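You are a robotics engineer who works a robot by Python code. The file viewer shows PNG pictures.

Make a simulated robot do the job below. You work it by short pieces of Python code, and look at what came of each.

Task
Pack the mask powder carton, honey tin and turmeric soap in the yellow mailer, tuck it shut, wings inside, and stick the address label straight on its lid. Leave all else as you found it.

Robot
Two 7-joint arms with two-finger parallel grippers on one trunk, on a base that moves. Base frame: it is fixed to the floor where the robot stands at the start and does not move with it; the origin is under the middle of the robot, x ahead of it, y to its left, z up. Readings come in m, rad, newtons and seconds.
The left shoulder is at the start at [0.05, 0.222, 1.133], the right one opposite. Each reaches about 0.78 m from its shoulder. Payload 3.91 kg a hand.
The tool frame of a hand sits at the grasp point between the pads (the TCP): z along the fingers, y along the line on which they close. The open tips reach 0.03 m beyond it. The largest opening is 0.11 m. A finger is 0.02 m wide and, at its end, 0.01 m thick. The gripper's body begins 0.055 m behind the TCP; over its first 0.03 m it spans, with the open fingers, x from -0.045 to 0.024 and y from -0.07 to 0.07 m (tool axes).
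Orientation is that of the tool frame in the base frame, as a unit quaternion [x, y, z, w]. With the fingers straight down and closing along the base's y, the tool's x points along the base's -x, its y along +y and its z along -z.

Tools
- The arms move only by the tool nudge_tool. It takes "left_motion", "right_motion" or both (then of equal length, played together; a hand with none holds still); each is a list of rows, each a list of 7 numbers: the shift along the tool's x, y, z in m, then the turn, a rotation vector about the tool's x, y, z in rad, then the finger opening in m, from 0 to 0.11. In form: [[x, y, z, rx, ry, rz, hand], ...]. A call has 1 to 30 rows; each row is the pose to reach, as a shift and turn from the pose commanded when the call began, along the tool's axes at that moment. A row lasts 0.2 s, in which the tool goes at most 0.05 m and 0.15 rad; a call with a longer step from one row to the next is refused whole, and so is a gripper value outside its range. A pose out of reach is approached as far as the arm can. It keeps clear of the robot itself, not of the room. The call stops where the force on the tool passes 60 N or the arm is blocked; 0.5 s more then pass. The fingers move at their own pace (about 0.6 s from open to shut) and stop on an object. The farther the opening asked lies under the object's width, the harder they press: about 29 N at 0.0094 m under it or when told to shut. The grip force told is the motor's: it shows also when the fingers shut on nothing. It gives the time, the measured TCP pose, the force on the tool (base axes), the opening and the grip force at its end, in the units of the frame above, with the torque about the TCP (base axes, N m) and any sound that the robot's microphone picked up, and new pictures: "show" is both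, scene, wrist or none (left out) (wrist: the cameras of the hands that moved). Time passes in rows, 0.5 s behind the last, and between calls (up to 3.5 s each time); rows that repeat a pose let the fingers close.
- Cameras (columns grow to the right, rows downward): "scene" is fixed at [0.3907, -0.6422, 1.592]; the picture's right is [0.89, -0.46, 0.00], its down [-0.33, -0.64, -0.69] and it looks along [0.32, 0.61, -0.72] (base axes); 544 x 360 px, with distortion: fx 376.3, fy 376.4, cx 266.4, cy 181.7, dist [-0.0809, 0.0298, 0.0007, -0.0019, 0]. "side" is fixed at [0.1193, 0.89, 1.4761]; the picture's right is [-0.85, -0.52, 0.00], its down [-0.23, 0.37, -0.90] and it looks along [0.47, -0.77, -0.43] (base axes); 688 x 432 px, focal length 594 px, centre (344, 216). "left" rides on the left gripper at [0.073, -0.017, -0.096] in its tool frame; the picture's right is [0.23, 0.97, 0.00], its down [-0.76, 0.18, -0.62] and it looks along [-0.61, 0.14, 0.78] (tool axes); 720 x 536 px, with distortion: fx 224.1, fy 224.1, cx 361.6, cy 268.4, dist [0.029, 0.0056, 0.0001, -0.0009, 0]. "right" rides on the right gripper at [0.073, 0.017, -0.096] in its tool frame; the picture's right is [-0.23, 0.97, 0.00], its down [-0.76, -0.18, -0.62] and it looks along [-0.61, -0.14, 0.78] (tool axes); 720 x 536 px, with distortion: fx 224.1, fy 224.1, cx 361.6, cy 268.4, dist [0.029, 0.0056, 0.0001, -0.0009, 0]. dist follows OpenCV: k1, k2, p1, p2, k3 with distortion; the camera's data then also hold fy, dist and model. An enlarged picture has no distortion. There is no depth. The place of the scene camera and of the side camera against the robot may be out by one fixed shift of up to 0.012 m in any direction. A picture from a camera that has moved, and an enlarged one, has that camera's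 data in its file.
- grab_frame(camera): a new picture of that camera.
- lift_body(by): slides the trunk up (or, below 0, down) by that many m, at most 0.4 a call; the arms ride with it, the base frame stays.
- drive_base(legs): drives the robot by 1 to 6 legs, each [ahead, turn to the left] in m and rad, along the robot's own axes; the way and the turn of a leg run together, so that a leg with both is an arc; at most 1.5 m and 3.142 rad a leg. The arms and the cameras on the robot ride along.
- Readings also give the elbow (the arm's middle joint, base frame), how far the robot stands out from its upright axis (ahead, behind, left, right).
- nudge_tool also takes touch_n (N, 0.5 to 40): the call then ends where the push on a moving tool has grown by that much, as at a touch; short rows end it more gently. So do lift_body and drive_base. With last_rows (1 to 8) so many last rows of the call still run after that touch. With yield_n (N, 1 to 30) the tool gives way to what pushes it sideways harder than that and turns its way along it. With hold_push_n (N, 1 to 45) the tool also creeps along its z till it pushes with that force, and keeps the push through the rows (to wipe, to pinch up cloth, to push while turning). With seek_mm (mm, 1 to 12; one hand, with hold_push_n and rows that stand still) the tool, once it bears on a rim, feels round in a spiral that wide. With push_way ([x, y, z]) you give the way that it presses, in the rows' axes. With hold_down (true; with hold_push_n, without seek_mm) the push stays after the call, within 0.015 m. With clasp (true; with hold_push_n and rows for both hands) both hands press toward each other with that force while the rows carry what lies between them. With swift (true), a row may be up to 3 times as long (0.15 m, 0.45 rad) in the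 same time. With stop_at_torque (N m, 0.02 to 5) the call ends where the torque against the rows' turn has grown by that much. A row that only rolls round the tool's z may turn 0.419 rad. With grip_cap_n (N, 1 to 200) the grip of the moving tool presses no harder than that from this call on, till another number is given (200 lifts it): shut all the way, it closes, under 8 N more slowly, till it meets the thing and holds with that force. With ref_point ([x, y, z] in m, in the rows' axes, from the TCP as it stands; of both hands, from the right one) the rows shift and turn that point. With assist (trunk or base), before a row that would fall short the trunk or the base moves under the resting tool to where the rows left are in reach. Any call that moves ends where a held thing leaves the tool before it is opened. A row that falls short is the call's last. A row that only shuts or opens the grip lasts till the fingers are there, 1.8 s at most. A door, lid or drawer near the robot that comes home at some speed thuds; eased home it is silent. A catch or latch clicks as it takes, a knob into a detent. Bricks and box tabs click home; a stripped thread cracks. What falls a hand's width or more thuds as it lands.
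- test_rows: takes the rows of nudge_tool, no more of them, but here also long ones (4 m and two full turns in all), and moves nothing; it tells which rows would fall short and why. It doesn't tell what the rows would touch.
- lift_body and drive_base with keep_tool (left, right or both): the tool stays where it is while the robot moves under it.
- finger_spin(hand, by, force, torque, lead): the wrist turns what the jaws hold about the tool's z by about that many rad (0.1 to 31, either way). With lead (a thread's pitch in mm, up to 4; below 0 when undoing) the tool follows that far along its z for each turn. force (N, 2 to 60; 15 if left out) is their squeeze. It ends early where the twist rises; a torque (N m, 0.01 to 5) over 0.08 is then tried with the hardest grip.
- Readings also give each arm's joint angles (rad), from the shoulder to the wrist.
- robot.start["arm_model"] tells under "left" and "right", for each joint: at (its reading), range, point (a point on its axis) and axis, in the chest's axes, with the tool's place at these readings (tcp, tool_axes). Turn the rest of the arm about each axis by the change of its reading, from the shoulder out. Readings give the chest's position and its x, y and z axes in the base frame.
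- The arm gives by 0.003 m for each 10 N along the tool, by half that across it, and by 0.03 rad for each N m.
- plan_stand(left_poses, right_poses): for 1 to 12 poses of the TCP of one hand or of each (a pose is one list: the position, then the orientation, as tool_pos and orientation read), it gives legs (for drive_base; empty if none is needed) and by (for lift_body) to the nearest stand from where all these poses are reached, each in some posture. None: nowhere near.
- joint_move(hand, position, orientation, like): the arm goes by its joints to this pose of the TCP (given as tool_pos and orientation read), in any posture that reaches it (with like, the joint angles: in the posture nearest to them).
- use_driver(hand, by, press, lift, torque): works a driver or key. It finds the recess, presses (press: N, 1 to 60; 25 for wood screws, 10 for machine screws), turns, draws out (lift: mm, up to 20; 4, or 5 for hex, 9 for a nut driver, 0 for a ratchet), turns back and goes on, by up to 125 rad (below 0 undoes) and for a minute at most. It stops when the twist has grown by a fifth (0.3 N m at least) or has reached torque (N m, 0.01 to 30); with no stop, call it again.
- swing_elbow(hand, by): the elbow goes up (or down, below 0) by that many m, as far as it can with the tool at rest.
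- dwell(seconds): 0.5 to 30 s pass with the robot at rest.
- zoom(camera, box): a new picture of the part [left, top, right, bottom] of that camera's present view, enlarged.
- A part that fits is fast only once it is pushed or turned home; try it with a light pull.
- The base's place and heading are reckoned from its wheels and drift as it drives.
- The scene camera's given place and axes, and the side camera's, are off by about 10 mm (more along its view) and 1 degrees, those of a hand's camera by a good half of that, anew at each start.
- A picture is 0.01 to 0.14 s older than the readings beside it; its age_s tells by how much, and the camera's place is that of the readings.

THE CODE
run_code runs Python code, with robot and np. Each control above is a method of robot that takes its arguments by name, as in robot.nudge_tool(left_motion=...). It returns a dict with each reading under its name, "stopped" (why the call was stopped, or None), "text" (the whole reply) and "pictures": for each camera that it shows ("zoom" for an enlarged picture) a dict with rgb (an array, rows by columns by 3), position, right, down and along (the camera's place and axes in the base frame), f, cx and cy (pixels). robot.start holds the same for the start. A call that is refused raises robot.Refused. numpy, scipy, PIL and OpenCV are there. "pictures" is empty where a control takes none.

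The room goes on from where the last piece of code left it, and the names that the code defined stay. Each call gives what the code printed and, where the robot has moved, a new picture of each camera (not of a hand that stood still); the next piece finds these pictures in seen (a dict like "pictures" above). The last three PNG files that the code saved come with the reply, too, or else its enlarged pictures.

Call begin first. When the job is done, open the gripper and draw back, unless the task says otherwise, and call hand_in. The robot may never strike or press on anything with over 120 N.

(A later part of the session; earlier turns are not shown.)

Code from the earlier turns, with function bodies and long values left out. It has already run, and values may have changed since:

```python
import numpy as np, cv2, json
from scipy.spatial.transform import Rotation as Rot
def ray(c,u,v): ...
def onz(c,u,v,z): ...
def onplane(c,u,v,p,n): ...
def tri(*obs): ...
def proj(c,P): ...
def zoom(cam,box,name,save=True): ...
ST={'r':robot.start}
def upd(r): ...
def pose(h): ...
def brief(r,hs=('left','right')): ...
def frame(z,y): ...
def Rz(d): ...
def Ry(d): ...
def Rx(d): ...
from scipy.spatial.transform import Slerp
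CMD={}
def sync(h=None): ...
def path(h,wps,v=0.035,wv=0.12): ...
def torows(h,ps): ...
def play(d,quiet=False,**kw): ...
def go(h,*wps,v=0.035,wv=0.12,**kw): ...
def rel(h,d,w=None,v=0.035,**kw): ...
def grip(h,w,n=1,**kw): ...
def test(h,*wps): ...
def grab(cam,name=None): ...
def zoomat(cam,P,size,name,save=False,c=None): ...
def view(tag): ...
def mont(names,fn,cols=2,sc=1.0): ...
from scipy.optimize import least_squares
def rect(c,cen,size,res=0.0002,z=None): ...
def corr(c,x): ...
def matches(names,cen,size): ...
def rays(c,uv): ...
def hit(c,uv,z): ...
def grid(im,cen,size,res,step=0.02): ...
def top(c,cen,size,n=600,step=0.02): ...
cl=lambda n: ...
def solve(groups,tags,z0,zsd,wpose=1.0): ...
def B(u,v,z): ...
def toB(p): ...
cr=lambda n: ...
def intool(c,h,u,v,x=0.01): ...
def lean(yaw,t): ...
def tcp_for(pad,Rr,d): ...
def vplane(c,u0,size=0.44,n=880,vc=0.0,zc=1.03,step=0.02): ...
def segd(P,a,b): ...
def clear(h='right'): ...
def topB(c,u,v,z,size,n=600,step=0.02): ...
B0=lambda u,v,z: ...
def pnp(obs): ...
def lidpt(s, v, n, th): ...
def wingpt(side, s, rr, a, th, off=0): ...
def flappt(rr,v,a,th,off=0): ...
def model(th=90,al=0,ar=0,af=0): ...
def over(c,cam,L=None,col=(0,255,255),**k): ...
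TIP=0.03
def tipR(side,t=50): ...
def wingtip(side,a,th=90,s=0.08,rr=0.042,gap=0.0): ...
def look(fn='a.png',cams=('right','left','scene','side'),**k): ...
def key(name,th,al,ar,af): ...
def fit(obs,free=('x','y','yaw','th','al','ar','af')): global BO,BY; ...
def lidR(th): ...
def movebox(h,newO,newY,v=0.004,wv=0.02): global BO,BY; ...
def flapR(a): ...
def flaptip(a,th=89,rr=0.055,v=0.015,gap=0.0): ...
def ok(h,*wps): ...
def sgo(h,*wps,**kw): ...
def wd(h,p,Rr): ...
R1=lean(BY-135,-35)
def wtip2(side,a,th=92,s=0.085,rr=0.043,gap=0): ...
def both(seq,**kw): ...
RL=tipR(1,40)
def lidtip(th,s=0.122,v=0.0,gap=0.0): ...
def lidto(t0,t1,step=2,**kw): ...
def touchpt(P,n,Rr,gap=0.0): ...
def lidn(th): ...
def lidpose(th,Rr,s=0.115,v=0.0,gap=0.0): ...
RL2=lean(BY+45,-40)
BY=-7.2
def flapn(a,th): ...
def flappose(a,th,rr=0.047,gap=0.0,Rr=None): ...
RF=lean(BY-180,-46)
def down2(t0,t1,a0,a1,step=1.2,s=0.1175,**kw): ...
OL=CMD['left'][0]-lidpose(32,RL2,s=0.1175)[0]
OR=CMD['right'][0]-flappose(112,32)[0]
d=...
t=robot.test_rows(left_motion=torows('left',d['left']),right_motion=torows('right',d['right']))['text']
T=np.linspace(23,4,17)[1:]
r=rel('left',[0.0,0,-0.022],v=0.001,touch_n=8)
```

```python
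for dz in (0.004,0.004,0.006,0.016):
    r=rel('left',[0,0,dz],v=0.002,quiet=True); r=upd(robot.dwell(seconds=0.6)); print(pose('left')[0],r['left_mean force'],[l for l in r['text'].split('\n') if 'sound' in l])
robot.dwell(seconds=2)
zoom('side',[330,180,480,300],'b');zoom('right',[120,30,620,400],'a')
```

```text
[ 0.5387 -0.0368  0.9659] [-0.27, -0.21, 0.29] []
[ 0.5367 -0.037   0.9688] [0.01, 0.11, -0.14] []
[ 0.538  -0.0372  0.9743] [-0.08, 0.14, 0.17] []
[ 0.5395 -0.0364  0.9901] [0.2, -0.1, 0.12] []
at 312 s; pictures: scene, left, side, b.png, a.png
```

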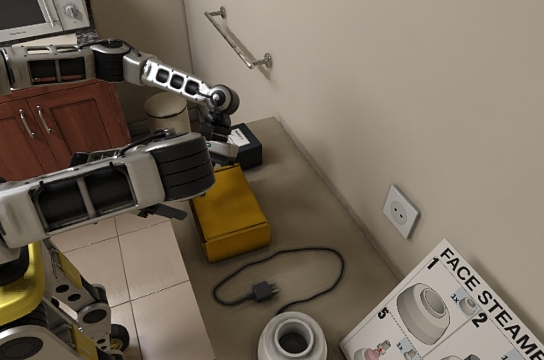

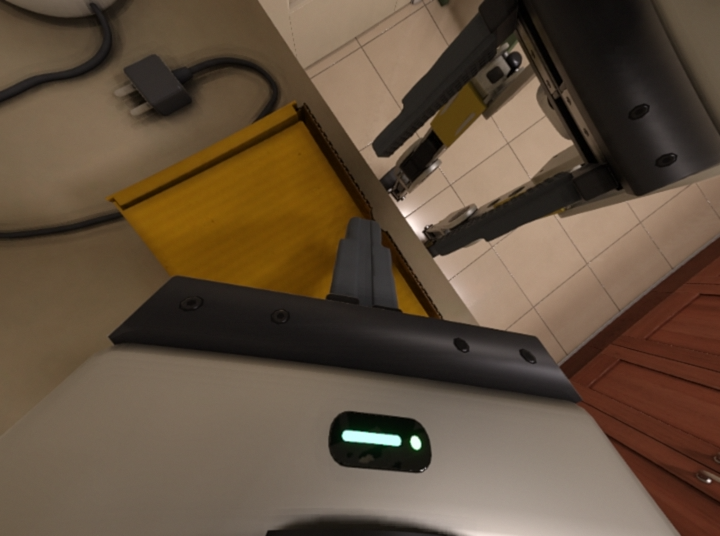

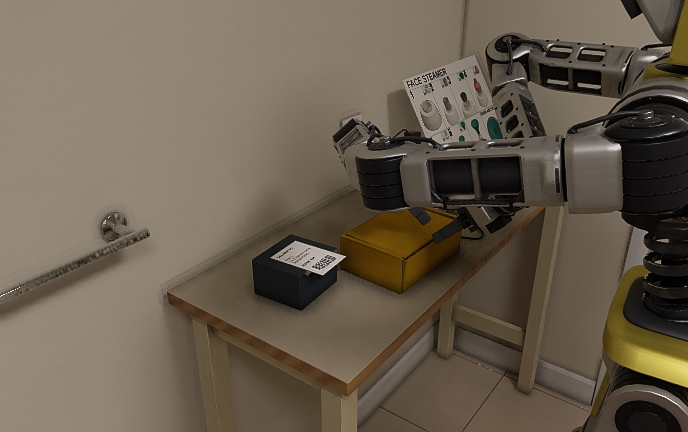

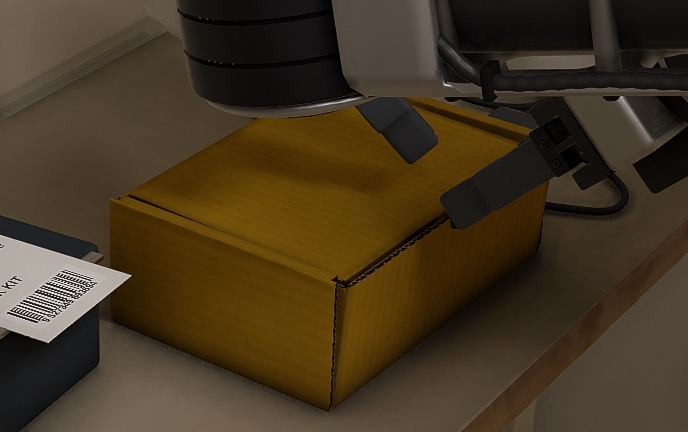

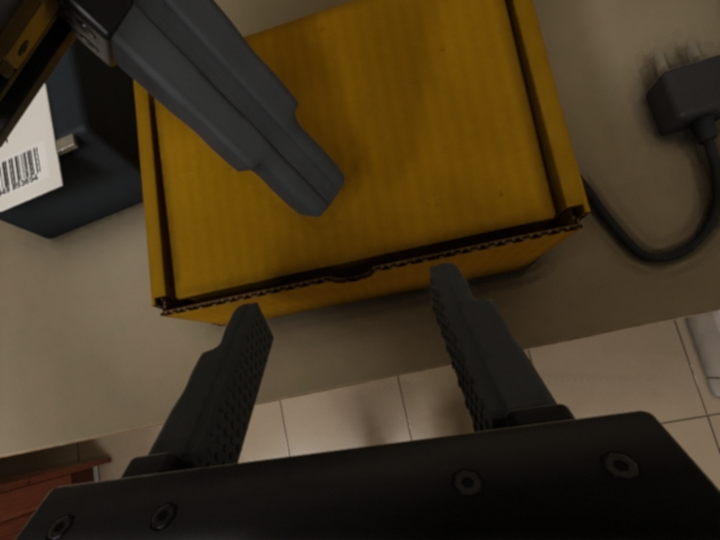

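```python
r=sgo('left',(tcp_for(B(0.06,0.12,1.04),RL,TIP),RL),v=0.02)
r=sgo('right',(tcp_for(B(0.0,0,1.0),lean(BY-180,-35),TIP),lean(BY-180,-35),0.11),v=0.015)
robot.dwell(seconds=0.5)
zoomat('right',B(0.06,0,0.94),0.24,'t')
mont([topB(cr('t'),0.07,0,0.940,0.26,900,0.01*2)],'a.png',1)
```

```text
t=314.1 stopped=None
 left p=[0.5786 0.0843 1.0655] q=[-0.627  0.699 -0.231 -0.255] F=[-0.4, -0.2, 1.1] M=[0.0, 0.03, 0.0] w=0.0002 g=22.5
t=315.3 stopped=None
 right p=[ 0.4864 -0.0462  1.0225] q=[ 0.952 -0.06   0.3    0.017] F=[0.2, 1.2, -0.3] M=[-0.04, 0.03, 0.02] w=0.1094 g=0.1
at 316 s; pictures: scene, right, left, side, a.png
```

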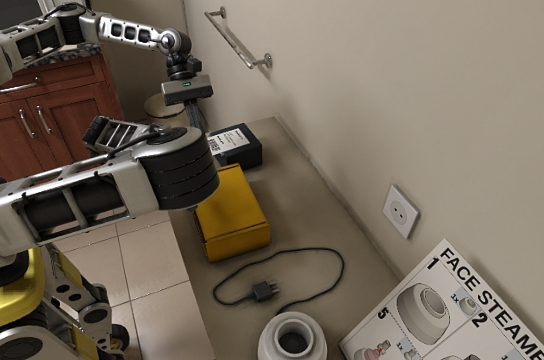

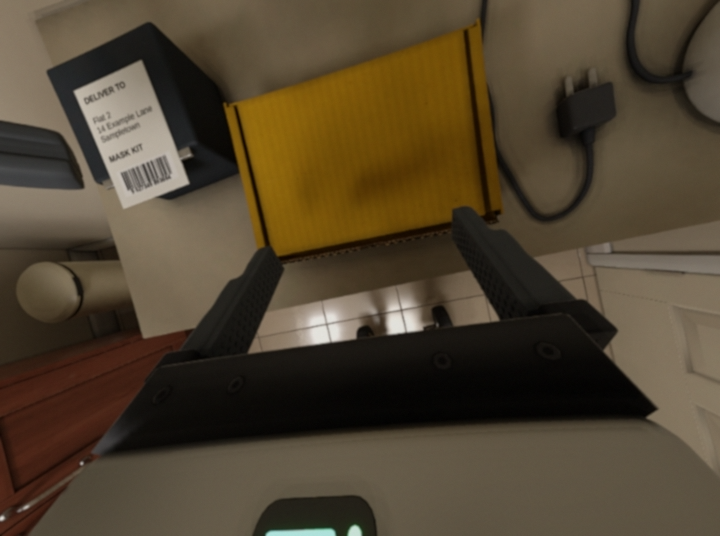

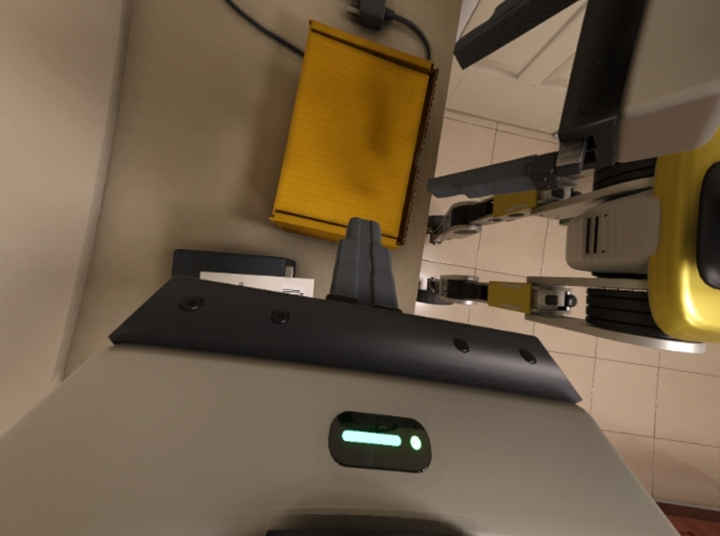

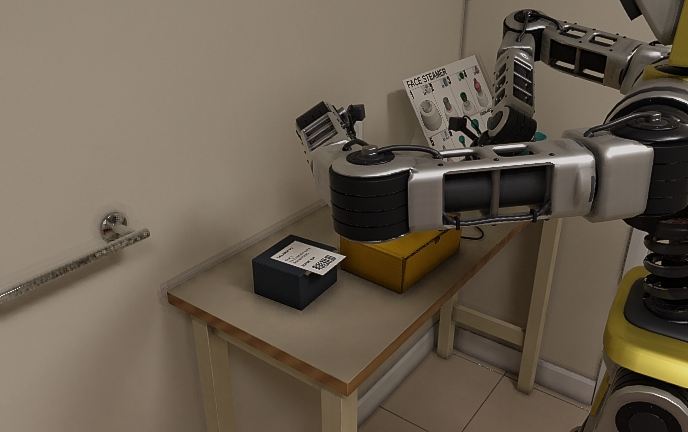

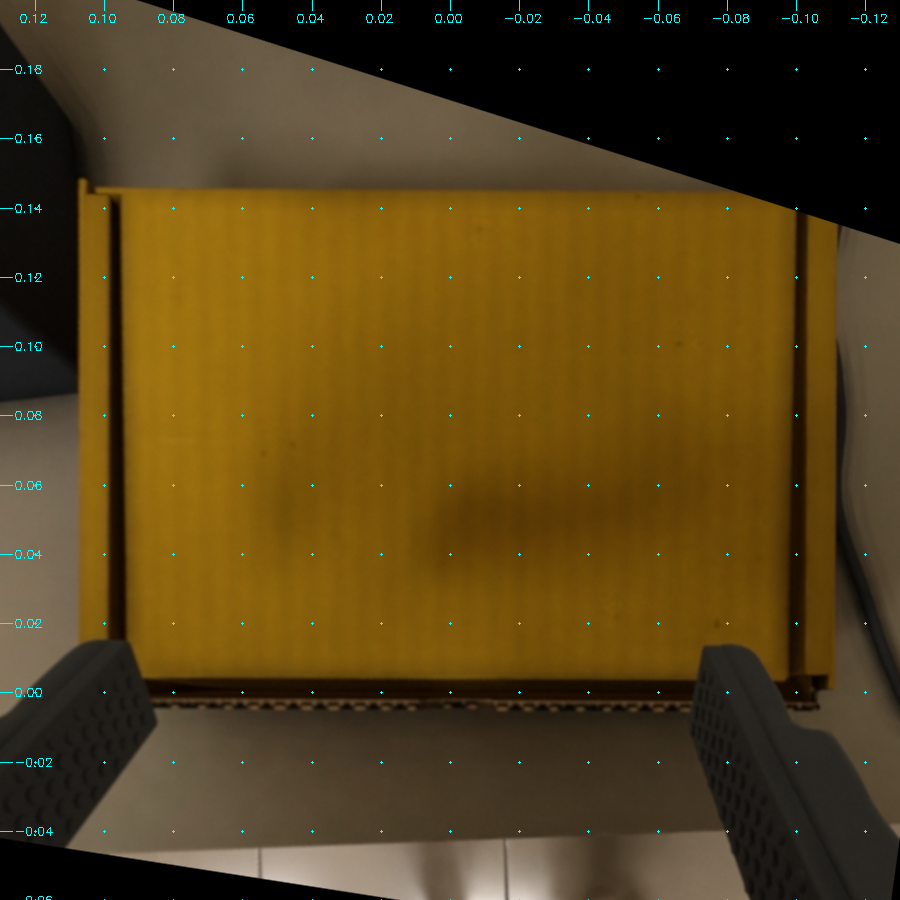

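```python
BO=B(0.0005,-0.0025,0);BY=-7.4
RL=tipR(1,40);RF=lean(BY-180,-46)
r=sgo('left',(tcp_for(B(0.165,0.0,0.98),RL,TIP),RL),(tcp_for(B(0.165,0.0,0.922),RL,TIP),RL),v=0.015)
r=sgo('left',(tcp_for(B(0.156,0.0,0.922),RL,TIP),RL),v=0.003)
r=sgo('right',(tcp_for(B(-0.025,0,0.96),RF,TIP),RF,0.07),(tcp_for(B(-0.022,0,0.92),RF,TIP),RF),v=0.012)
r=sgo('right',(tcp_for(B(0.002,0,0.92),RF,TIP),RF),v=0.001,touch_n=4);brief(r,['left'])
print(toB(pose('right')[0]+pose('right')[1].apply([0,0,TIP])))
zoom('side',[330,180,480,300],'b');zoom('right',[120,30,620,400],'a')
```

```text
t=319.5 stopped=None
 left p=[ 0.6693 -0.0511  0.945 ] q=[-0.618  0.706 -0.226 -0.26 ] F=[-0.4, 1.2, 0.6] M=[0.0, 0.02, 0.0] w=0.0002 g=22.2
t=320.4 stopped=None
 left p=[ 0.6598 -0.0522  0.946 ] q=[-0.619  0.706 -0.227 -0.259] F=[1.2, 0.3, 0.7] M=[-0.02, -0.02, 0.0] w=0.0002 g=22.3
t=322.6 stopped=None
 right p=[ 0.4588 -0.0423  0.9386] q=[ 0.918 -0.062  0.39   0.027] F=[-0.1, 0.3, -0.4] M=[0.0, -0.02, -0.02] w=0.0699 g=0.1
t=326.0 stopped=stopped in row 14 (right hand): the force on the tool changed by as much as was asked; the commanded pose now lies on the row's line, as far along as the tool got
 right p=[ 0.471  -0.0457  0.9393] q=[ 0.919 -0.059  0.388  0.026] F=[-0.2, 0.4, 0.5] M=[0.0, 0.02, -0.01] w=0.0699 g=0.0
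t=326.0 stopped=stopped in row 14 (right hand): the force on the tool changed by as much as was asked; the commanded pose now lies on the row's line, as far along as the tool got
 left p=[ 0.6613 -0.05    0.947 ] q=[-0.619  0.706 -0.227 -0.259] F=[1.2, 0.0, 0.8] M=[0.04, -0.03, 0.04] w=0.0002 g=22.9
[-0.0097 -0.0007  0.9184]
at 326 s; pictures: scene, right, left, side, b.png, a.png
```

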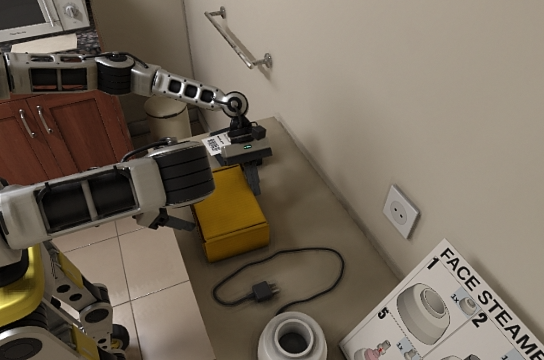

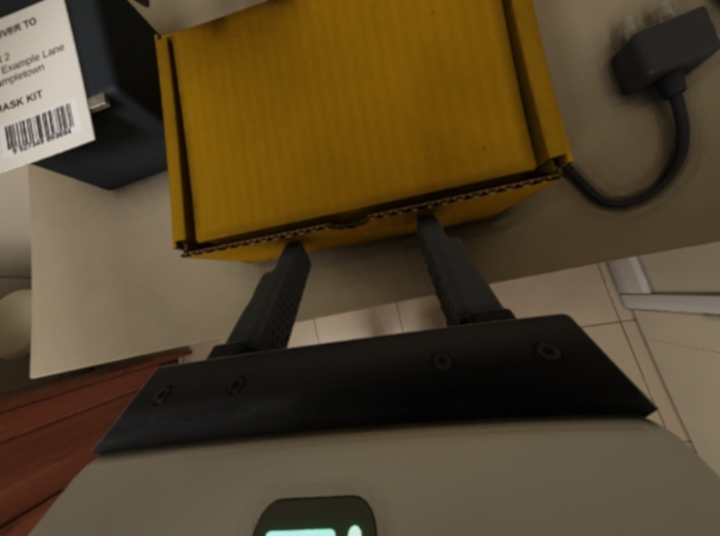

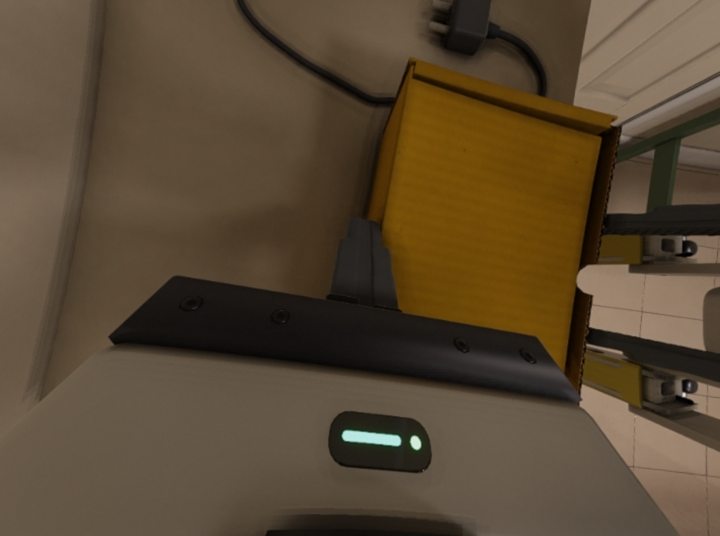

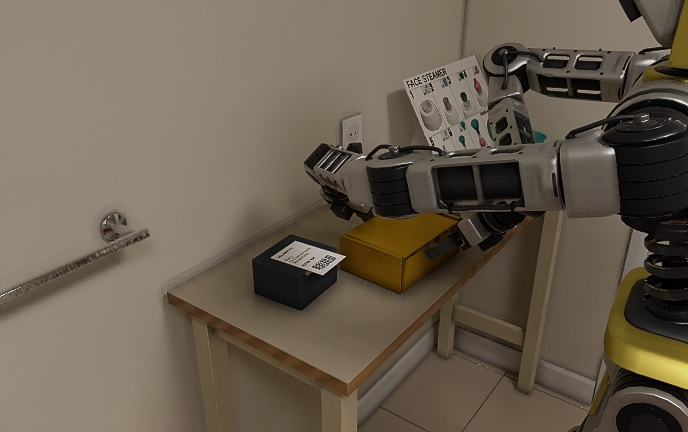

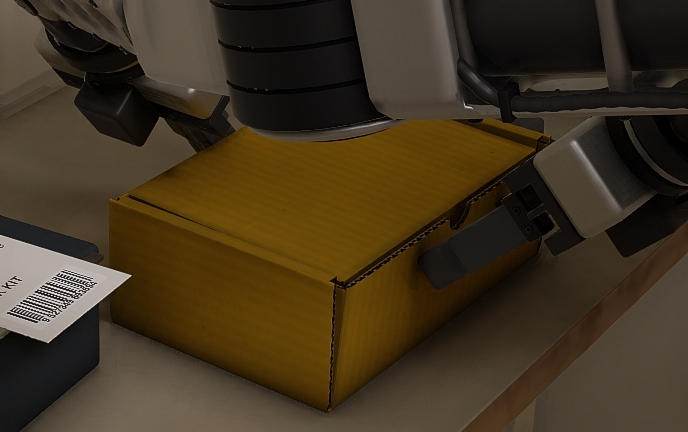

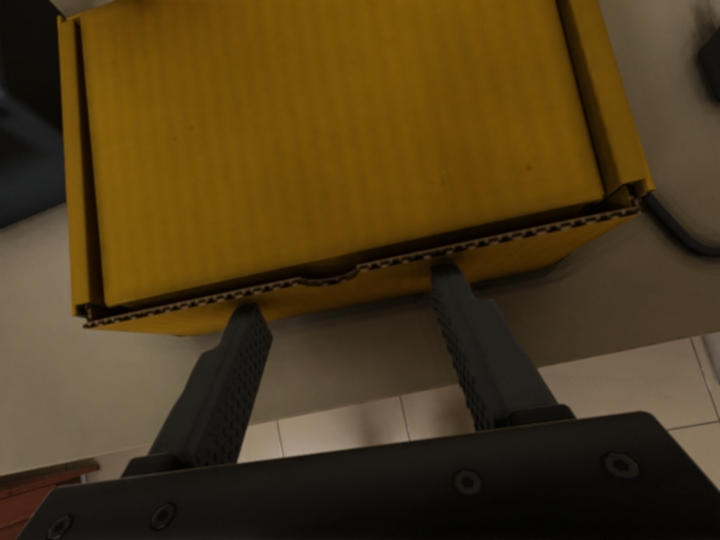

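```python
ims=[]
def gapimg():
    return zoomat('side',B(0.0,0.1,0.925),0.06,'g')['rgb']
ims.append(gapimg())
for k in range(5):
    r=rel('right',Rz(BY).apply([0.0012,0,0]),quiet=True); r=upd(robot.dwell(seconds=0.6))
    print(toB(pose('right')[0]+pose('right')[1].apply([0,0,TIP])),r['right_mean force'],r['left_mean force'])
    ims.append(gapimg())
    if abs(r['right_mean force'][0])>7: break
mont(ims,'a.png',3,0.7)
```

```text
[-0.0084 -0.0003  0.916 ] [-2.31, 0.71, -0.4] [1.65, -0.1, 0.03]
[-0.0078  0.0012  0.916 ] [-3.84, 0.72, -0.34] [3.25, -0.68, -0.17]
[-0.0069  0.0009  0.9157] [-4.43, 0.63, 0.01] [3.79, -0.32, -0.53]
[-0.0069  0.0029  0.9149] [-4.38, 0.25, -0.3] [3.91, -0.69, -0.39]
[-0.0052  0.001   0.9172] [-4.62, 0.5, -0.33] [3.77, -0.65, -0.37]
at 332 s; pictures: scene, right, side, a.png
```

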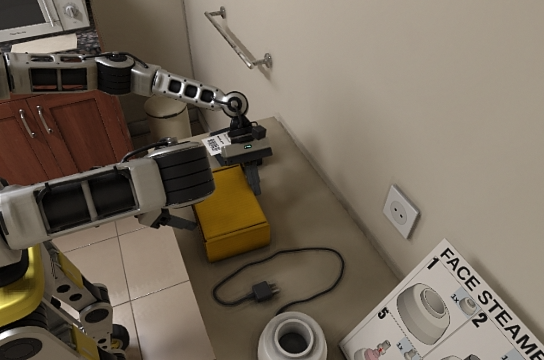

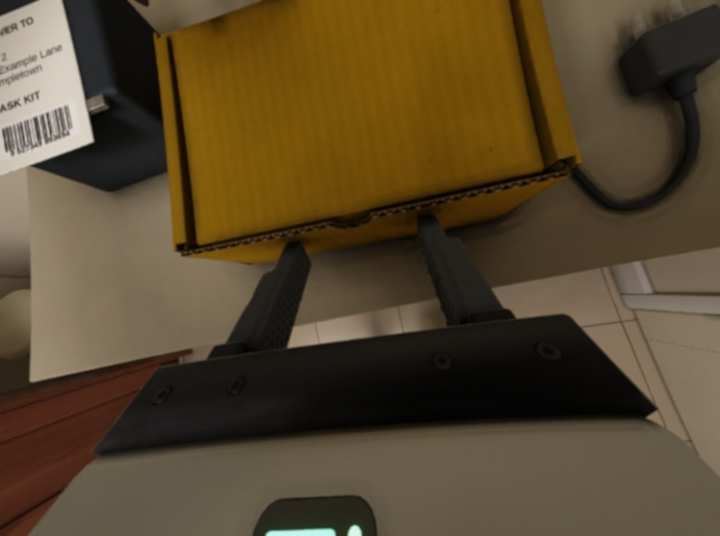

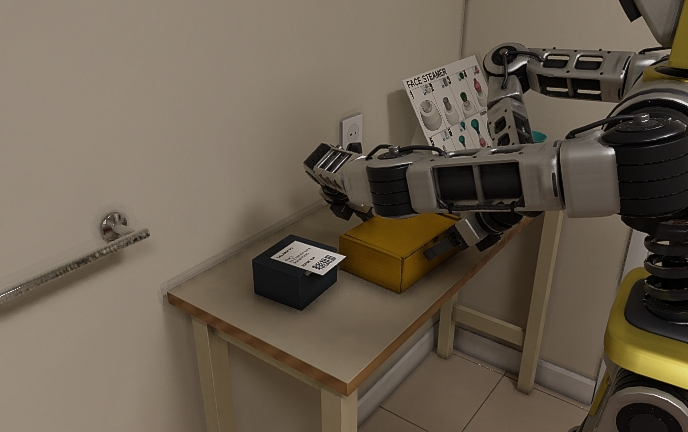

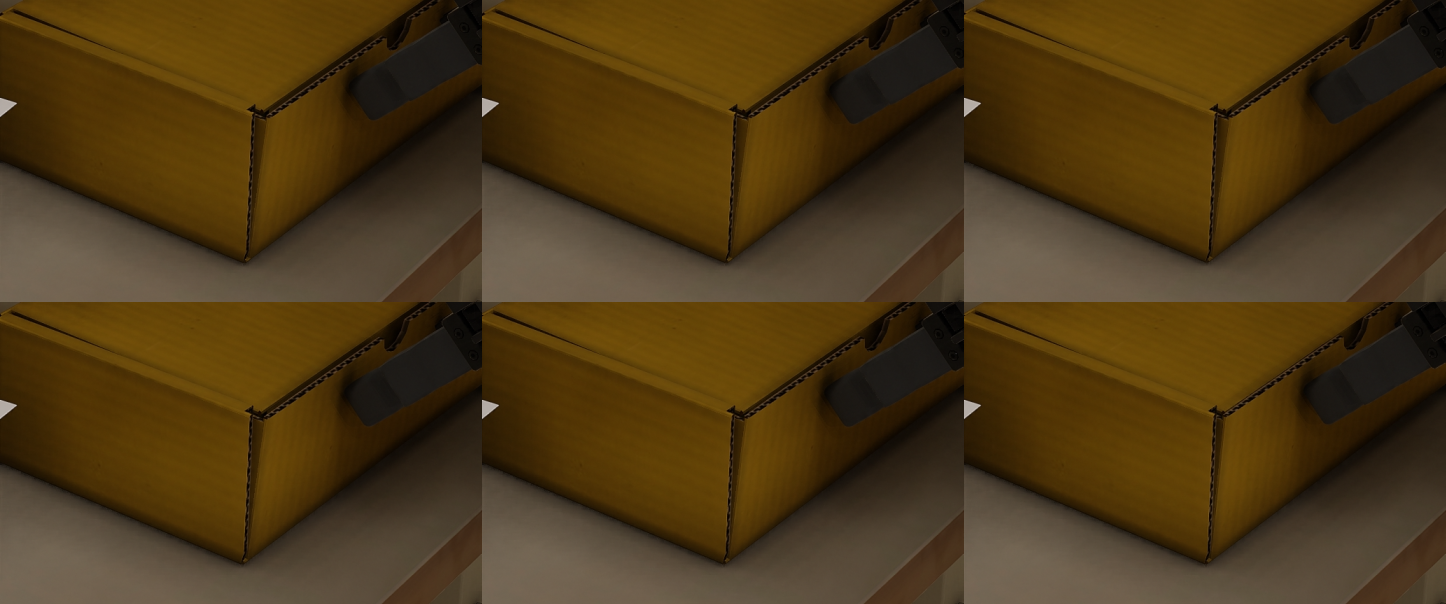

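```python
ims=[]
for k in range(4):
    r=rel('right',Rz(BY).apply([0.0012,0,0]),quiet=True); r=upd(robot.dwell(seconds=0.6))
    print(toB(pose('right')[0]+pose('right')[1].apply([0,0,TIP])),r['right_mean force'],r['left_mean force'])
    ims.append(gapimg())
    if abs(r['right_mean force'][0])>6: break
r=rel('right',Rz(BY).apply([-0.02,0,0.005]),v=0.004)
r=rel('left',Rz(BY).apply([0.012,0,0]),v=0.004)
robot.dwell(seconds=2)
ims.append(gapimg())
mont(ims,'a.png',3,0.7)
zoom('right',[120,0,620,370],'b')
```

```text
[-0.0041 -0.0001  0.9156] [-5.01, 0.92, 0.14] [3.98, -0.61, -0.77]
[-0.0033 -0.0004  0.9163] [-4.68, 0.86, -0.53] [4.09, -0.46, -0.08]
[-0.0027 -0.0003  0.9172] [-5.74, -0.4, 2.68] [4.83, -0.94, -0.53]
[-0.      0.0013  0.917 ] [-6.36, 0.12, 0.2] [5.36, -0.84, -1.03]
t=338.2 stopped=None
 right p=[ 0.46   -0.0418  0.9437] q=[ 0.919 -0.059  0.389  0.026] F=[-0.1, 0.3, -1.1] M=[-0.02, 0.02, 0.02] w=0.0699 g=0.1
t=339.8 stopped=None
 left p=[ 0.673  -0.0524  0.9481] q=[-0.619  0.706 -0.226 -0.259] F=[0.3, 0.4, -0.2] M=[-0.01, -0.02, -0.01] w=0.0002 g=22.9
at 342 s; pictures: scene, right, left, side, a.png, b.png
```

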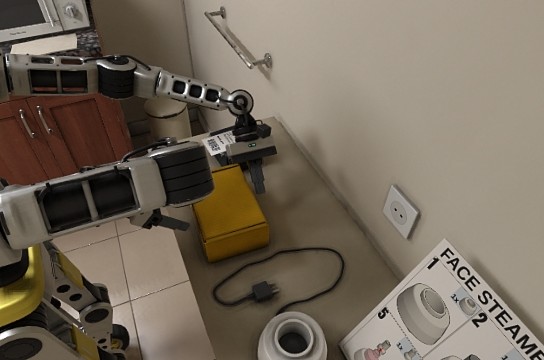

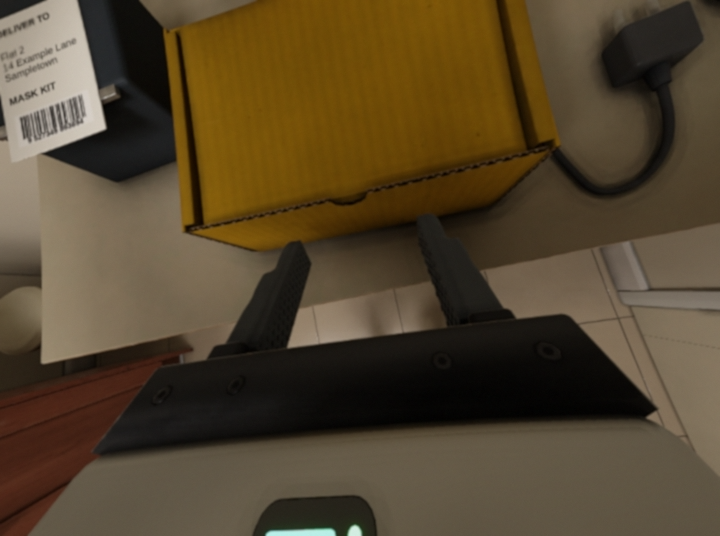

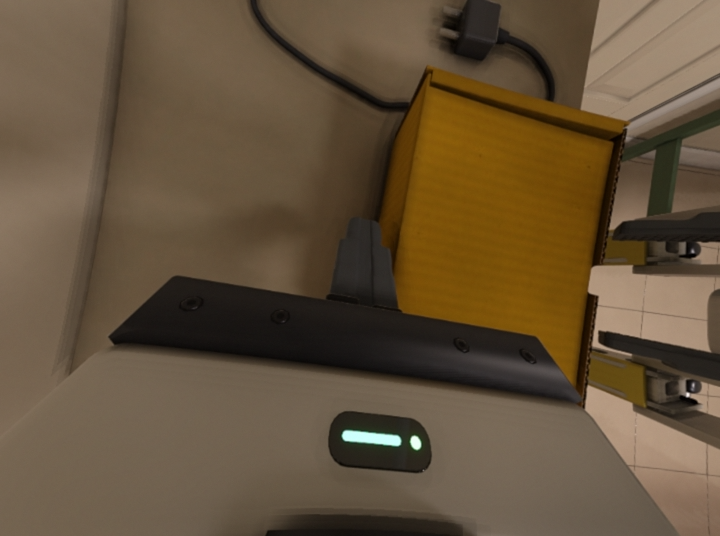

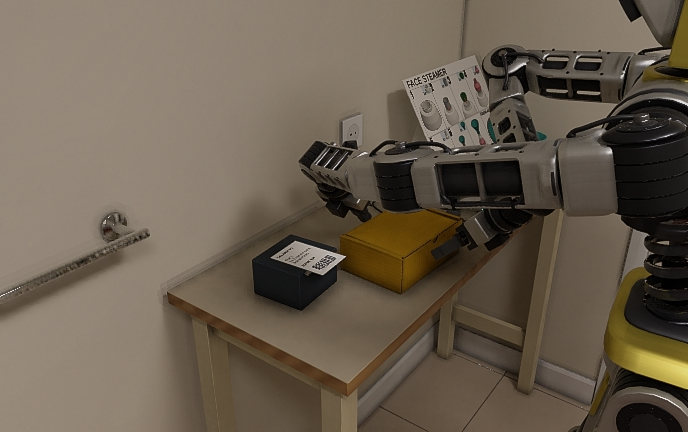

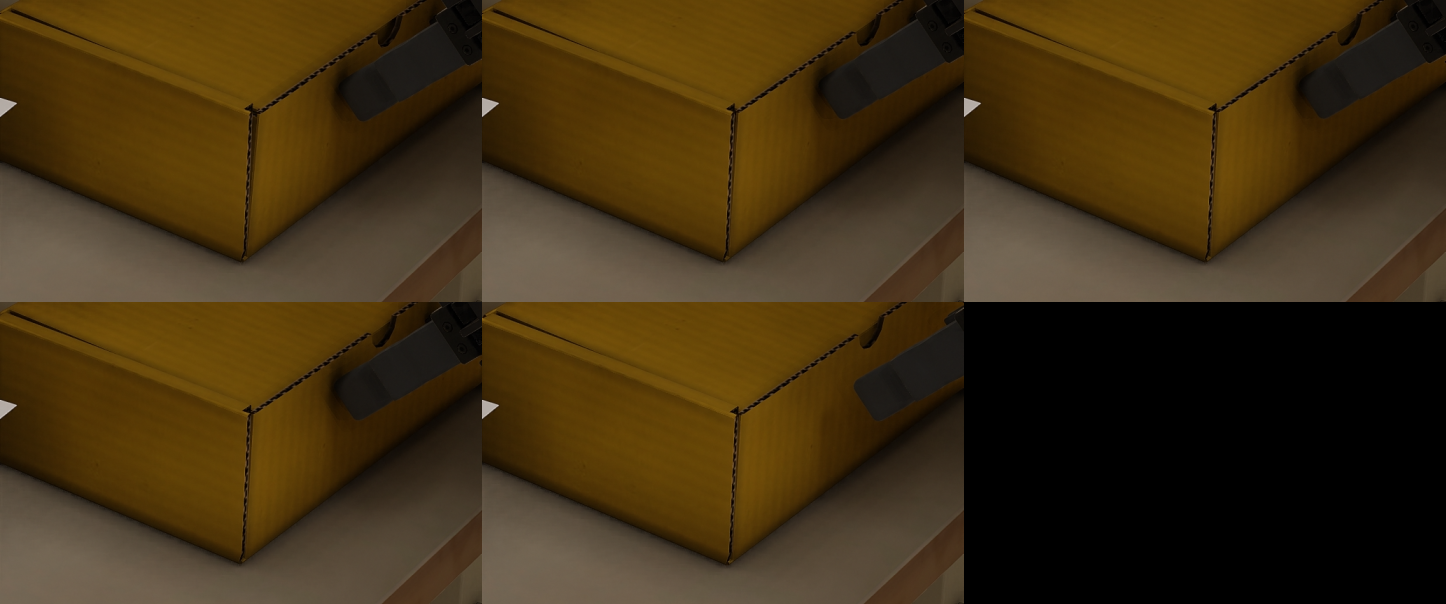

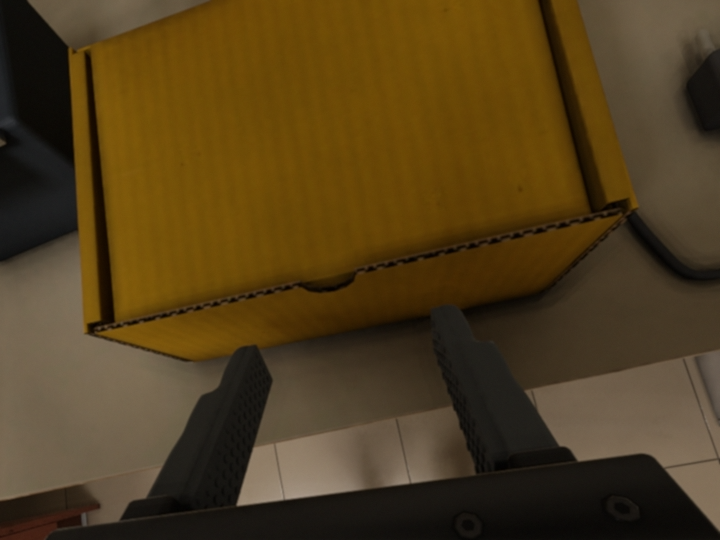

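```python
r=sgo('left',(tcp_for(B(0.17,0.0,1.0),RL,TIP),RL),([0.56,0.16,1.08],lean(45,-10),0.03),v=0.02)
r=sgo('right',(tcp_for(B(-0.02,-0.01,0.98),lean(BY-160,-42),TIP),lean(BY-160,-42)),(tcp_for(B(0.02,-0.08,1.03),R1,TIP),R1),(tcp_for(B(0.06,-0.16,1.06),lean(BY-95,-40),TIP),lean(BY-95,-40)),v=0.02)
print(ST['r']['left_joint angles'])
RA=frame([1,0,0],[0,0,1]); RB_=frame([1,0,0],[0,0,-1])
for nm,Rr in (('camera left',RA),('camera right',RB_)):
    mid=Slerp([0,1],Rot.concatenate([CMD['left'][1],Rr]))(0.5)
    print(nm,(CMD['left'][1].inv()*Rr).magnitude())
    Rp=Rz(BY)*Ry(12)*Rr
    test('left',([0.57,0.17,1.04],mid),([0.55,0.1415,0.98],Rr),([0.595,0.1415,0.936],Rr),([0.55,0.1415,1.0],Rr),(tcp_for(B(0.028,0,0.975),Rp,TIP),Rp),(tcp_for(B(0.028,0,0.945),Rp,TIP),Rp),(tcp_for(B(0.0,0,0.95),Rp,TIP),Rp))
```

```text
t=345.7 stopped=None
 left p=[0.5617 0.1602 1.0815] q=[-0.378  0.921 -0.037 -0.082] F=[0.5, -0.2, -0.8] M=[0.0, 0.01, -0.01] w=0.0301 g=0.1
t=349.6 stopped=None
 right p=[ 0.5359 -0.2328  1.0821] q=[ 0.734  0.587  0.268 -0.212] F=[0.0, 0.6, -0.1] M=[0.03, -0.02, -0.01] w=0.0699 g=0.1
[1.759, 0.702, -1.747, 1.637, -1.251, 1.48, -1.457]
camera left 2.713058934783485
left hand would fall short: row 2, 3, 4, 5 (row 2: joint 3, 5 at its end (1 is at the shoulder); short by 0.022 m and 0.419 rad; another posture of the arm reaches the last pose; with assist the robot looks for a place from which the rows are in reach)
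camera right 1.7856574857530723
left hand would fall short: row 2, 3, 4, 5, 6, 7 (row 2: joint 5 at its end (1 is at the shoulder); short by 0.053 m and 0.681 rad; another posture of the arm reaches the last pose; with assist the robot looks for a place from which the rows are in reach)
at 350 s; pictures: scene, right, left, side
```

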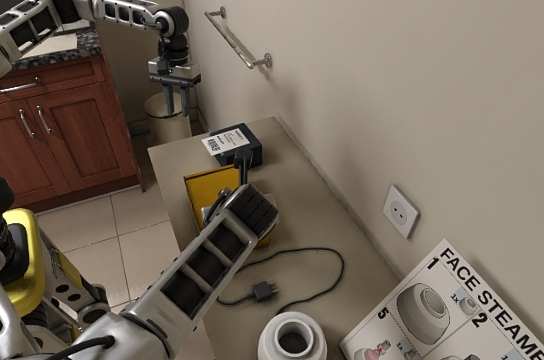

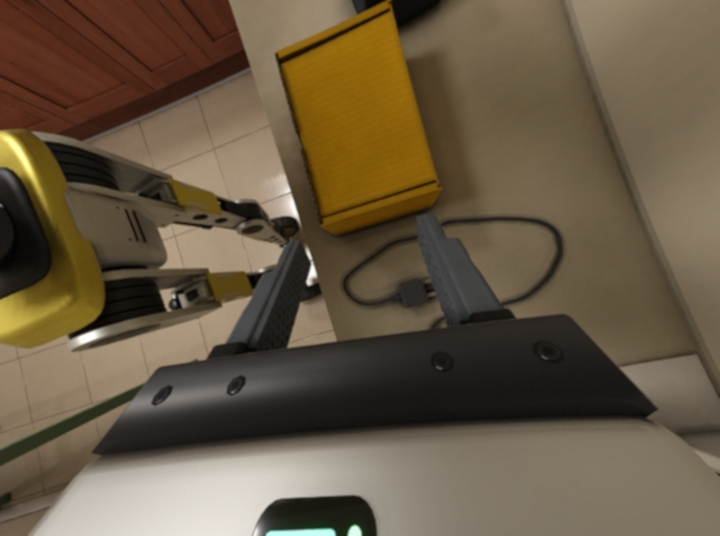

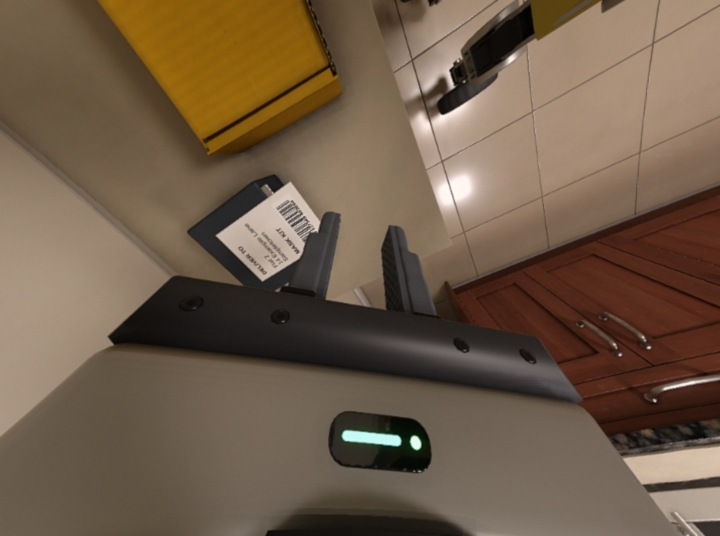

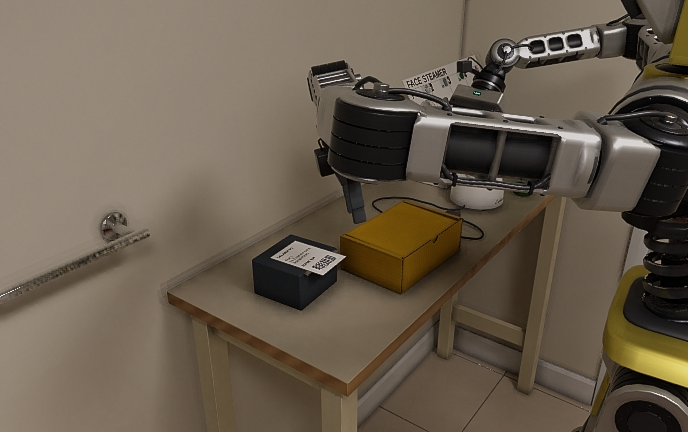

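```python
AM=robot.start['arm_model']
def fk(h,q,chest=None):
    m=AM[h]; Rm=np.eye(3); t=np.zeros(3); pts=[]
    for i in range(7):
        a=np.array(m['axis'][i]);a=a/np.linalg.norm(a);p=np.array(m['point'][i]); pts.append(Rm@p+t)
        Ri=Rot.from_rotvec(a*(q[i]-m['at'][i])).as_matrix(); t=Rm@(p-Ri@p)+t; Rm=Rm@Ri
    c=np.array(ST['r']['chest position']) if chest is None else np.array(chest)
    T=np.array(m['tool_axes']).T
    return Rm@np.array(m['tcp'])+t+c,Rot.from_matrix(Rm@T),np.array(pts)+c
print(fk('left',ST['r']['left_joint angles'])[0],pose('left')[0],fk('left',ST['r']['left_joint angles'])[1].as_quat())
def ik(h,p,Rr,q0,chest=None,wq=0.01):
    rg=np.array(AM[h]['range']);q0=np.clip(q0,rg[:,0]+1e-3,rg[:,1]-1e-3)
    def res(q):
        a,b,_=fk(h,q,chest); return np.r_[(a-p)*10,(b.inv()*Rr).as_rotvec()*2,wq*(q-q0),0.02*((q-rg.mean(1))/(rg[:,1]-rg[:,0])*2)**4]
    s=least_squares(res,q0,bounds=(rg[:,0],rg[:,1]),max_nfev=80); return s.x,np.linalg.norm(s.fun[:6])
rng=np.random.default_rng(0); rg=np.array(AM['left']['range'])
for ch in ([0.108,0,1.243],[0.03,0,1.15]):
  for nm,Rr in (('camL',RA),):
    Rp=Rz(BY)*Ry(12)*Rr; sols=[]
    for k in range(14):
        q,e=ik('left',np.array([0.595,0.1415,0.936]),Rr,rng.uniform(rg[:,0],rg[:,1]),ch)
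        if e<0.01:
            q2,e2=ik('left',tcp_for(B(0.028,0,0.945),Rp,TIP),Rp,q,ch)
            print(ch,nm,q.round(2),fk('left',q,ch)[2][3].round(2),'|',q2.round(2),round(e2,3),fk('left',q2,ch)[2][3].round(2))
```

```text
[0.5621 0.1582 1.0822] [0.5617 0.1604 1.0816] [-0.3789  0.921  -0.0374 -0.0827]
[0.108, 0, 1.243] camL [ 1.07  0.58 -2.08  1.77  2.42  1.53 -2.54] [0.38 0.37 1.11] | [ 0.88  0.16 -1.89  1.84  2.6   1.69 -2.95] 0.0 [0.38 0.25 1.05]
[0.108, 0, 1.243] camL [-0.21 -0.25 -0.05  1.77 -0.11  0.01 -1.71] [0.12 0.15 0.96] | [-0.19 -0.1  -0.83  1.84 -1.23 -0.76 -0.55] 0.0 [0.11 0.18 0.95]
[0.108, 0, 1.243] camL [-0.14  0.09 -0.34  1.77 -1.45 -0.36 -0.1 ] [0.13 0.24 0.95] | [-0.1  -0.02 -0.93  1.84 -1.18 -0.88 -0.49] 0.0 [0.14 0.2  0.95]
[0.108, 0, 1.243] camL [-0.21 -0.26 -0.05  1.77 -0.76  0.01 -1.07] [0.12 0.15 0.96] | [-0.19 -0.1  -0.84  1.84 -1.23 -0.77 -0.55] 0.0 [0.12 0.18 0.95]
[0.108, 0, 1.243] camL [-0.21 -0.25 -0.06  1.77  0.73  0.01 -2.55] [0.12 0.15 0.96] | [-0.49 -0.4  -0.5   1.76  0.91  0.22 -3.  ] 0.316 [0.05 0.1  1.  ]
[0.108, 0, 1.243] camL [ 0.46  0.64 -1.29  1.77 -1.05 -1.14  0.27] [0.27 0.38 1.02] | [ 0.32  0.18 -1.34  1.84 -0.94 -1.3  -0.23] 0.0 [0.26 0.26 0.96]
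[0.108, 0, 1.243] camL [ 0.71  0.66 -1.61  1.77 -0.93 -1.31  0.39] [0.32 0.39 1.06] | [ 0.47  0.2  -1.48  1.84 -0.86 -1.42 -0.13] 0.0 [0.29 0.26 0.98]
[0.108, 0, 1.243] camL [-0.21 -0.24 -0.06  1.77 -2.41 -0.01  0.59] [0.12 0.15 0.96] | [-0.17 -0.08 -0.85  1.84 -1.22 -0.79 -0.54] 0.0 [0.12 0.18 0.95]
[0.03, 0, 1.15] camL [ 0.09 -0.32 -0.    1.79 -0.1  -0.3  -1.8 ] [0.12 0.13 0.87] | [ 0.17 -0.14 -0.81  1.88 -0.82 -1.   -0.84] 0.0 [0.14 0.17 0.86]
[0.03, 0, 1.15] camL [ 0.12 -0.03 -0.24  1.79 -0.63 -0.42 -0.98] [0.14 0.21 0.86] | [ 0.24 -0.07 -0.88  1.88 -0.79 -1.07 -0.76] 0.0 [0.16 0.19 0.87]
[0.03, 0, 1.15] camL [ 1.37  0.59 -2.07  1.79 -0.46 -1.37  0.56] [0.33 0.37 1.09] | [ 1.12  0.2  -1.71  1.88 -0.28 -1.59  0.07] 0.0 [0.35 0.26 1.02]
[0.03, 0, 1.15] camL [ 0.12 -0.02 -0.25  1.79  2.5   0.43  2.18] [0.14 0.21 0.86] | [ 0.17 -0.14 -0.81  1.88  2.32  1.    2.3 ] 0.0 [0.14 0.17 0.86]
[0.03, 0, 1.15] camL [ 0.82  0.66 -1.35  1.79  2.45  1.11 -3.  ] [0.26 0.39 0.98] | [ 1.16  0.19 -1.76  1.88  2.86  1.6  -3.  ] 0.055 [0.35 0.26 1.03]
[0.03, 0, 1.15] camL [ 0.11 -0.11 -0.18  1.79 -0.53 -0.37 -1.16] [0.13 0.19 0.86] | [ 0.22 -0.09 -0.86  1.88 -0.8  -1.05 -0.78] 0.0 [0.16 0.18 0.86]
at 350 s; pictures: none, as the robot has not moved
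```

```python
q0=np.array(ST['r']['left_joint angles'])
pS=np.array([0.56,0.16,1.08])
qS,e=ik('left',pS,RA,np.array([0.9,0.7,-1.6,1.9,-0.7,-1.4,0.3]));print(qS.round(2),e)
for f in np.linspace(0,1,9):
    p,Rr,P=fk('left',q0+(qS-q0)*f); print(p.round(3),'tip',(p+Rr.apply([0,0,.03])).round(2),'cam',(p+Rr.apply([.09,-.017,-.1])).round(2),'elb',P[3].round(2))
```

```text
[ 0.8   0.89 -1.45  2.31 -0.69 -1.4   0.04] 0.00020075303255903803
[0.562 0.158 1.082] tip [0.56 0.15 1.05] cam [0.52 0.1  1.2 ] elb [0.4  0.4  1.28]
[0.555 0.088 1.06 ] tip [0.55 0.07 1.03] cam [0.53 0.06 1.19] elb [0.39 0.41 1.26]
[0.548 0.031 1.063] tip [0.55 0.01 1.04] cam [0.54 0.04 1.2 ] elb [0.39 0.41 1.23]
[ 0.548 -0.005  1.082] tip [ 0.55 -0.03  1.07] cam [0.55 0.05 1.21] elb [0.38 0.42 1.2 ]
[ 0.556 -0.014  1.105] tip [ 0.57 -0.04  1.1 ] cam [0.56 0.08 1.2 ] elb [0.37 0.42 1.18]
[0.569 0.002 1.121] tip [ 0.59 -0.02  1.12] cam [0.56 0.12 1.19] elb [0.36 0.43 1.16]
[0.58  0.042 1.122] tip [0.6  0.02 1.13] cam [0.55 0.17 1.15] elb [0.34 0.43 1.14]
[0.58  0.097 1.107] tip [0.61 0.09 1.11] cam [0.51 0.22 1.11] elb [0.33 0.44 1.12]
[0.56 0.16 1.08] tip [0.59 0.16 1.08] cam [0.46 0.25 1.06] elb [0.31 0.44 1.1 ]
at 350 s; pictures: none, as the robot has not moved
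```

```python
r=upd(robot.joint_move(hand='left',position=[float(x) for x in pS],orientation=[float(x) for x in RA.as_quat()],like=[float(x) for x in qS]));sync();brief(r);print(r['left_joint angles'])
CMD['left']=(pS,RA) if np.linalg.norm(pose('left')[0]-pS)<0.003 else CMD['left']
r=sgo('left',([0.555,0.1415,0.99],RA,0.03),v=0.015)
robot.dwell(seconds=0.5)
zoomat('left',[0.63,0.14,0.936],0.12,'La',save=True)
```

```text
t=353.8 stopped=None
 left p=[0.5593 0.1605 1.0807] q=[0.501 0.498 0.499 0.502] F=[0.3, 0.4, 0.9] M=[0.01, 0.01, 0.01] w=0.0301 g=0.1
 right p=[ 0.5359 -0.2331  1.0822] q=[ 0.734  0.587  0.268 -0.212] F=[0.9, -0.4, 1.2] M=[0.01, -0.01, 0.02] w=0.0699 g=0.1
[0.927, 0.892, -1.578, 2.313, -0.654, -1.445, 0.094]
t=355.6 stopped=None
 left p=[0.556  0.1432 0.9909] q=[0.501 0.498 0.5   0.502] F=[0.5, 0.1, -0.5] M=[-0.01, -0.05, 0.03] w=0.0301 g=0.0
at 356 s; pictures: scene, left, side, La.png
```

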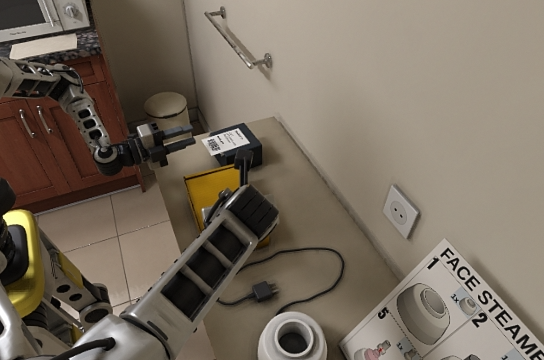

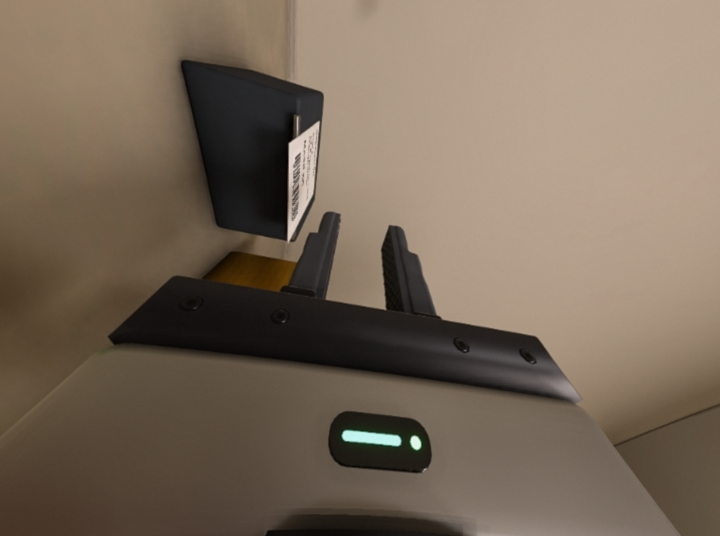

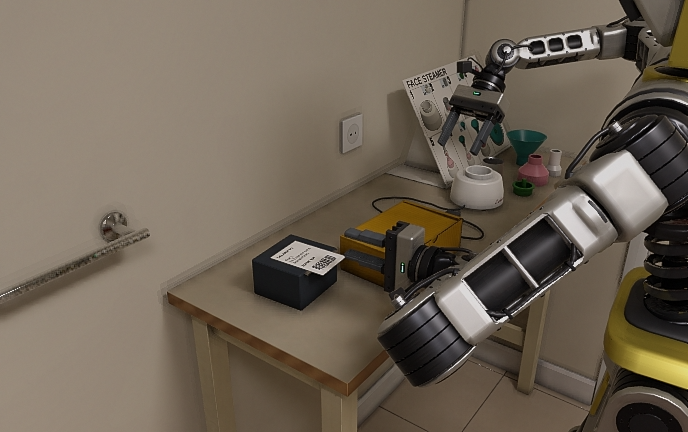

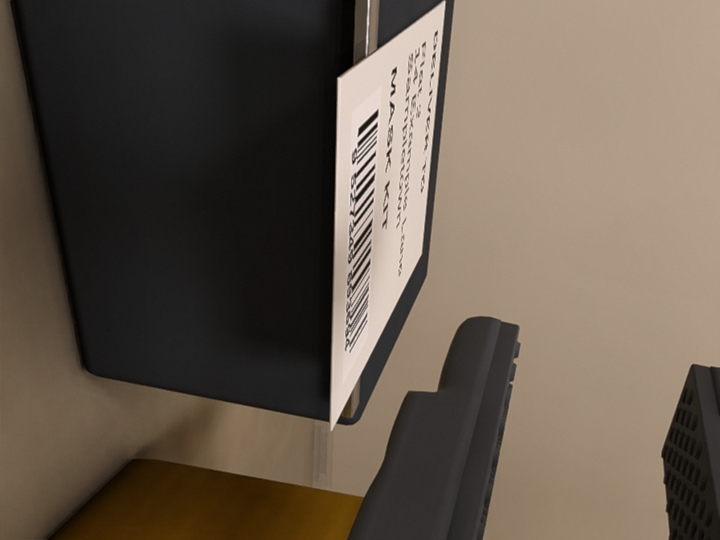

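```python
c=cl('La')
print(onplane(c,338,77,[0.6115,0,0],[1,0,0]),onplane(c,331,430,[0.6115,0,0],[1,0,0]),proj(c,[[0.6115,0.1795,0.9356],[0.6115,0.104,0.9356]]))
r=sgo('left',([0.565,0.1415,0.946],RA,0.03),v=0.008,touch_n=5)
robot.dwell(seconds=0.5)
zoomat('left',[0.615,0.14,0.936],0.12,'Lb',save=True)
zoom('side',[280,220,420,320],'b')
```

```text
[0.6115 0.1792 0.9333] [0.6115 0.1038 0.9335] [[351.3465  78.4346]
 [340.156  431.0714]]
t=358.3 stopped=None
 left p=[0.5662 0.1424 0.9444] q=[0.501 0.498 0.5   0.502] F=[-1.0, 0.4, 0.5] M=[-0.02, 0.01, 0.03] w=0.0301 g=0.1
at 359 s; pictures: scene, left, side, Lb.png, b.png
```

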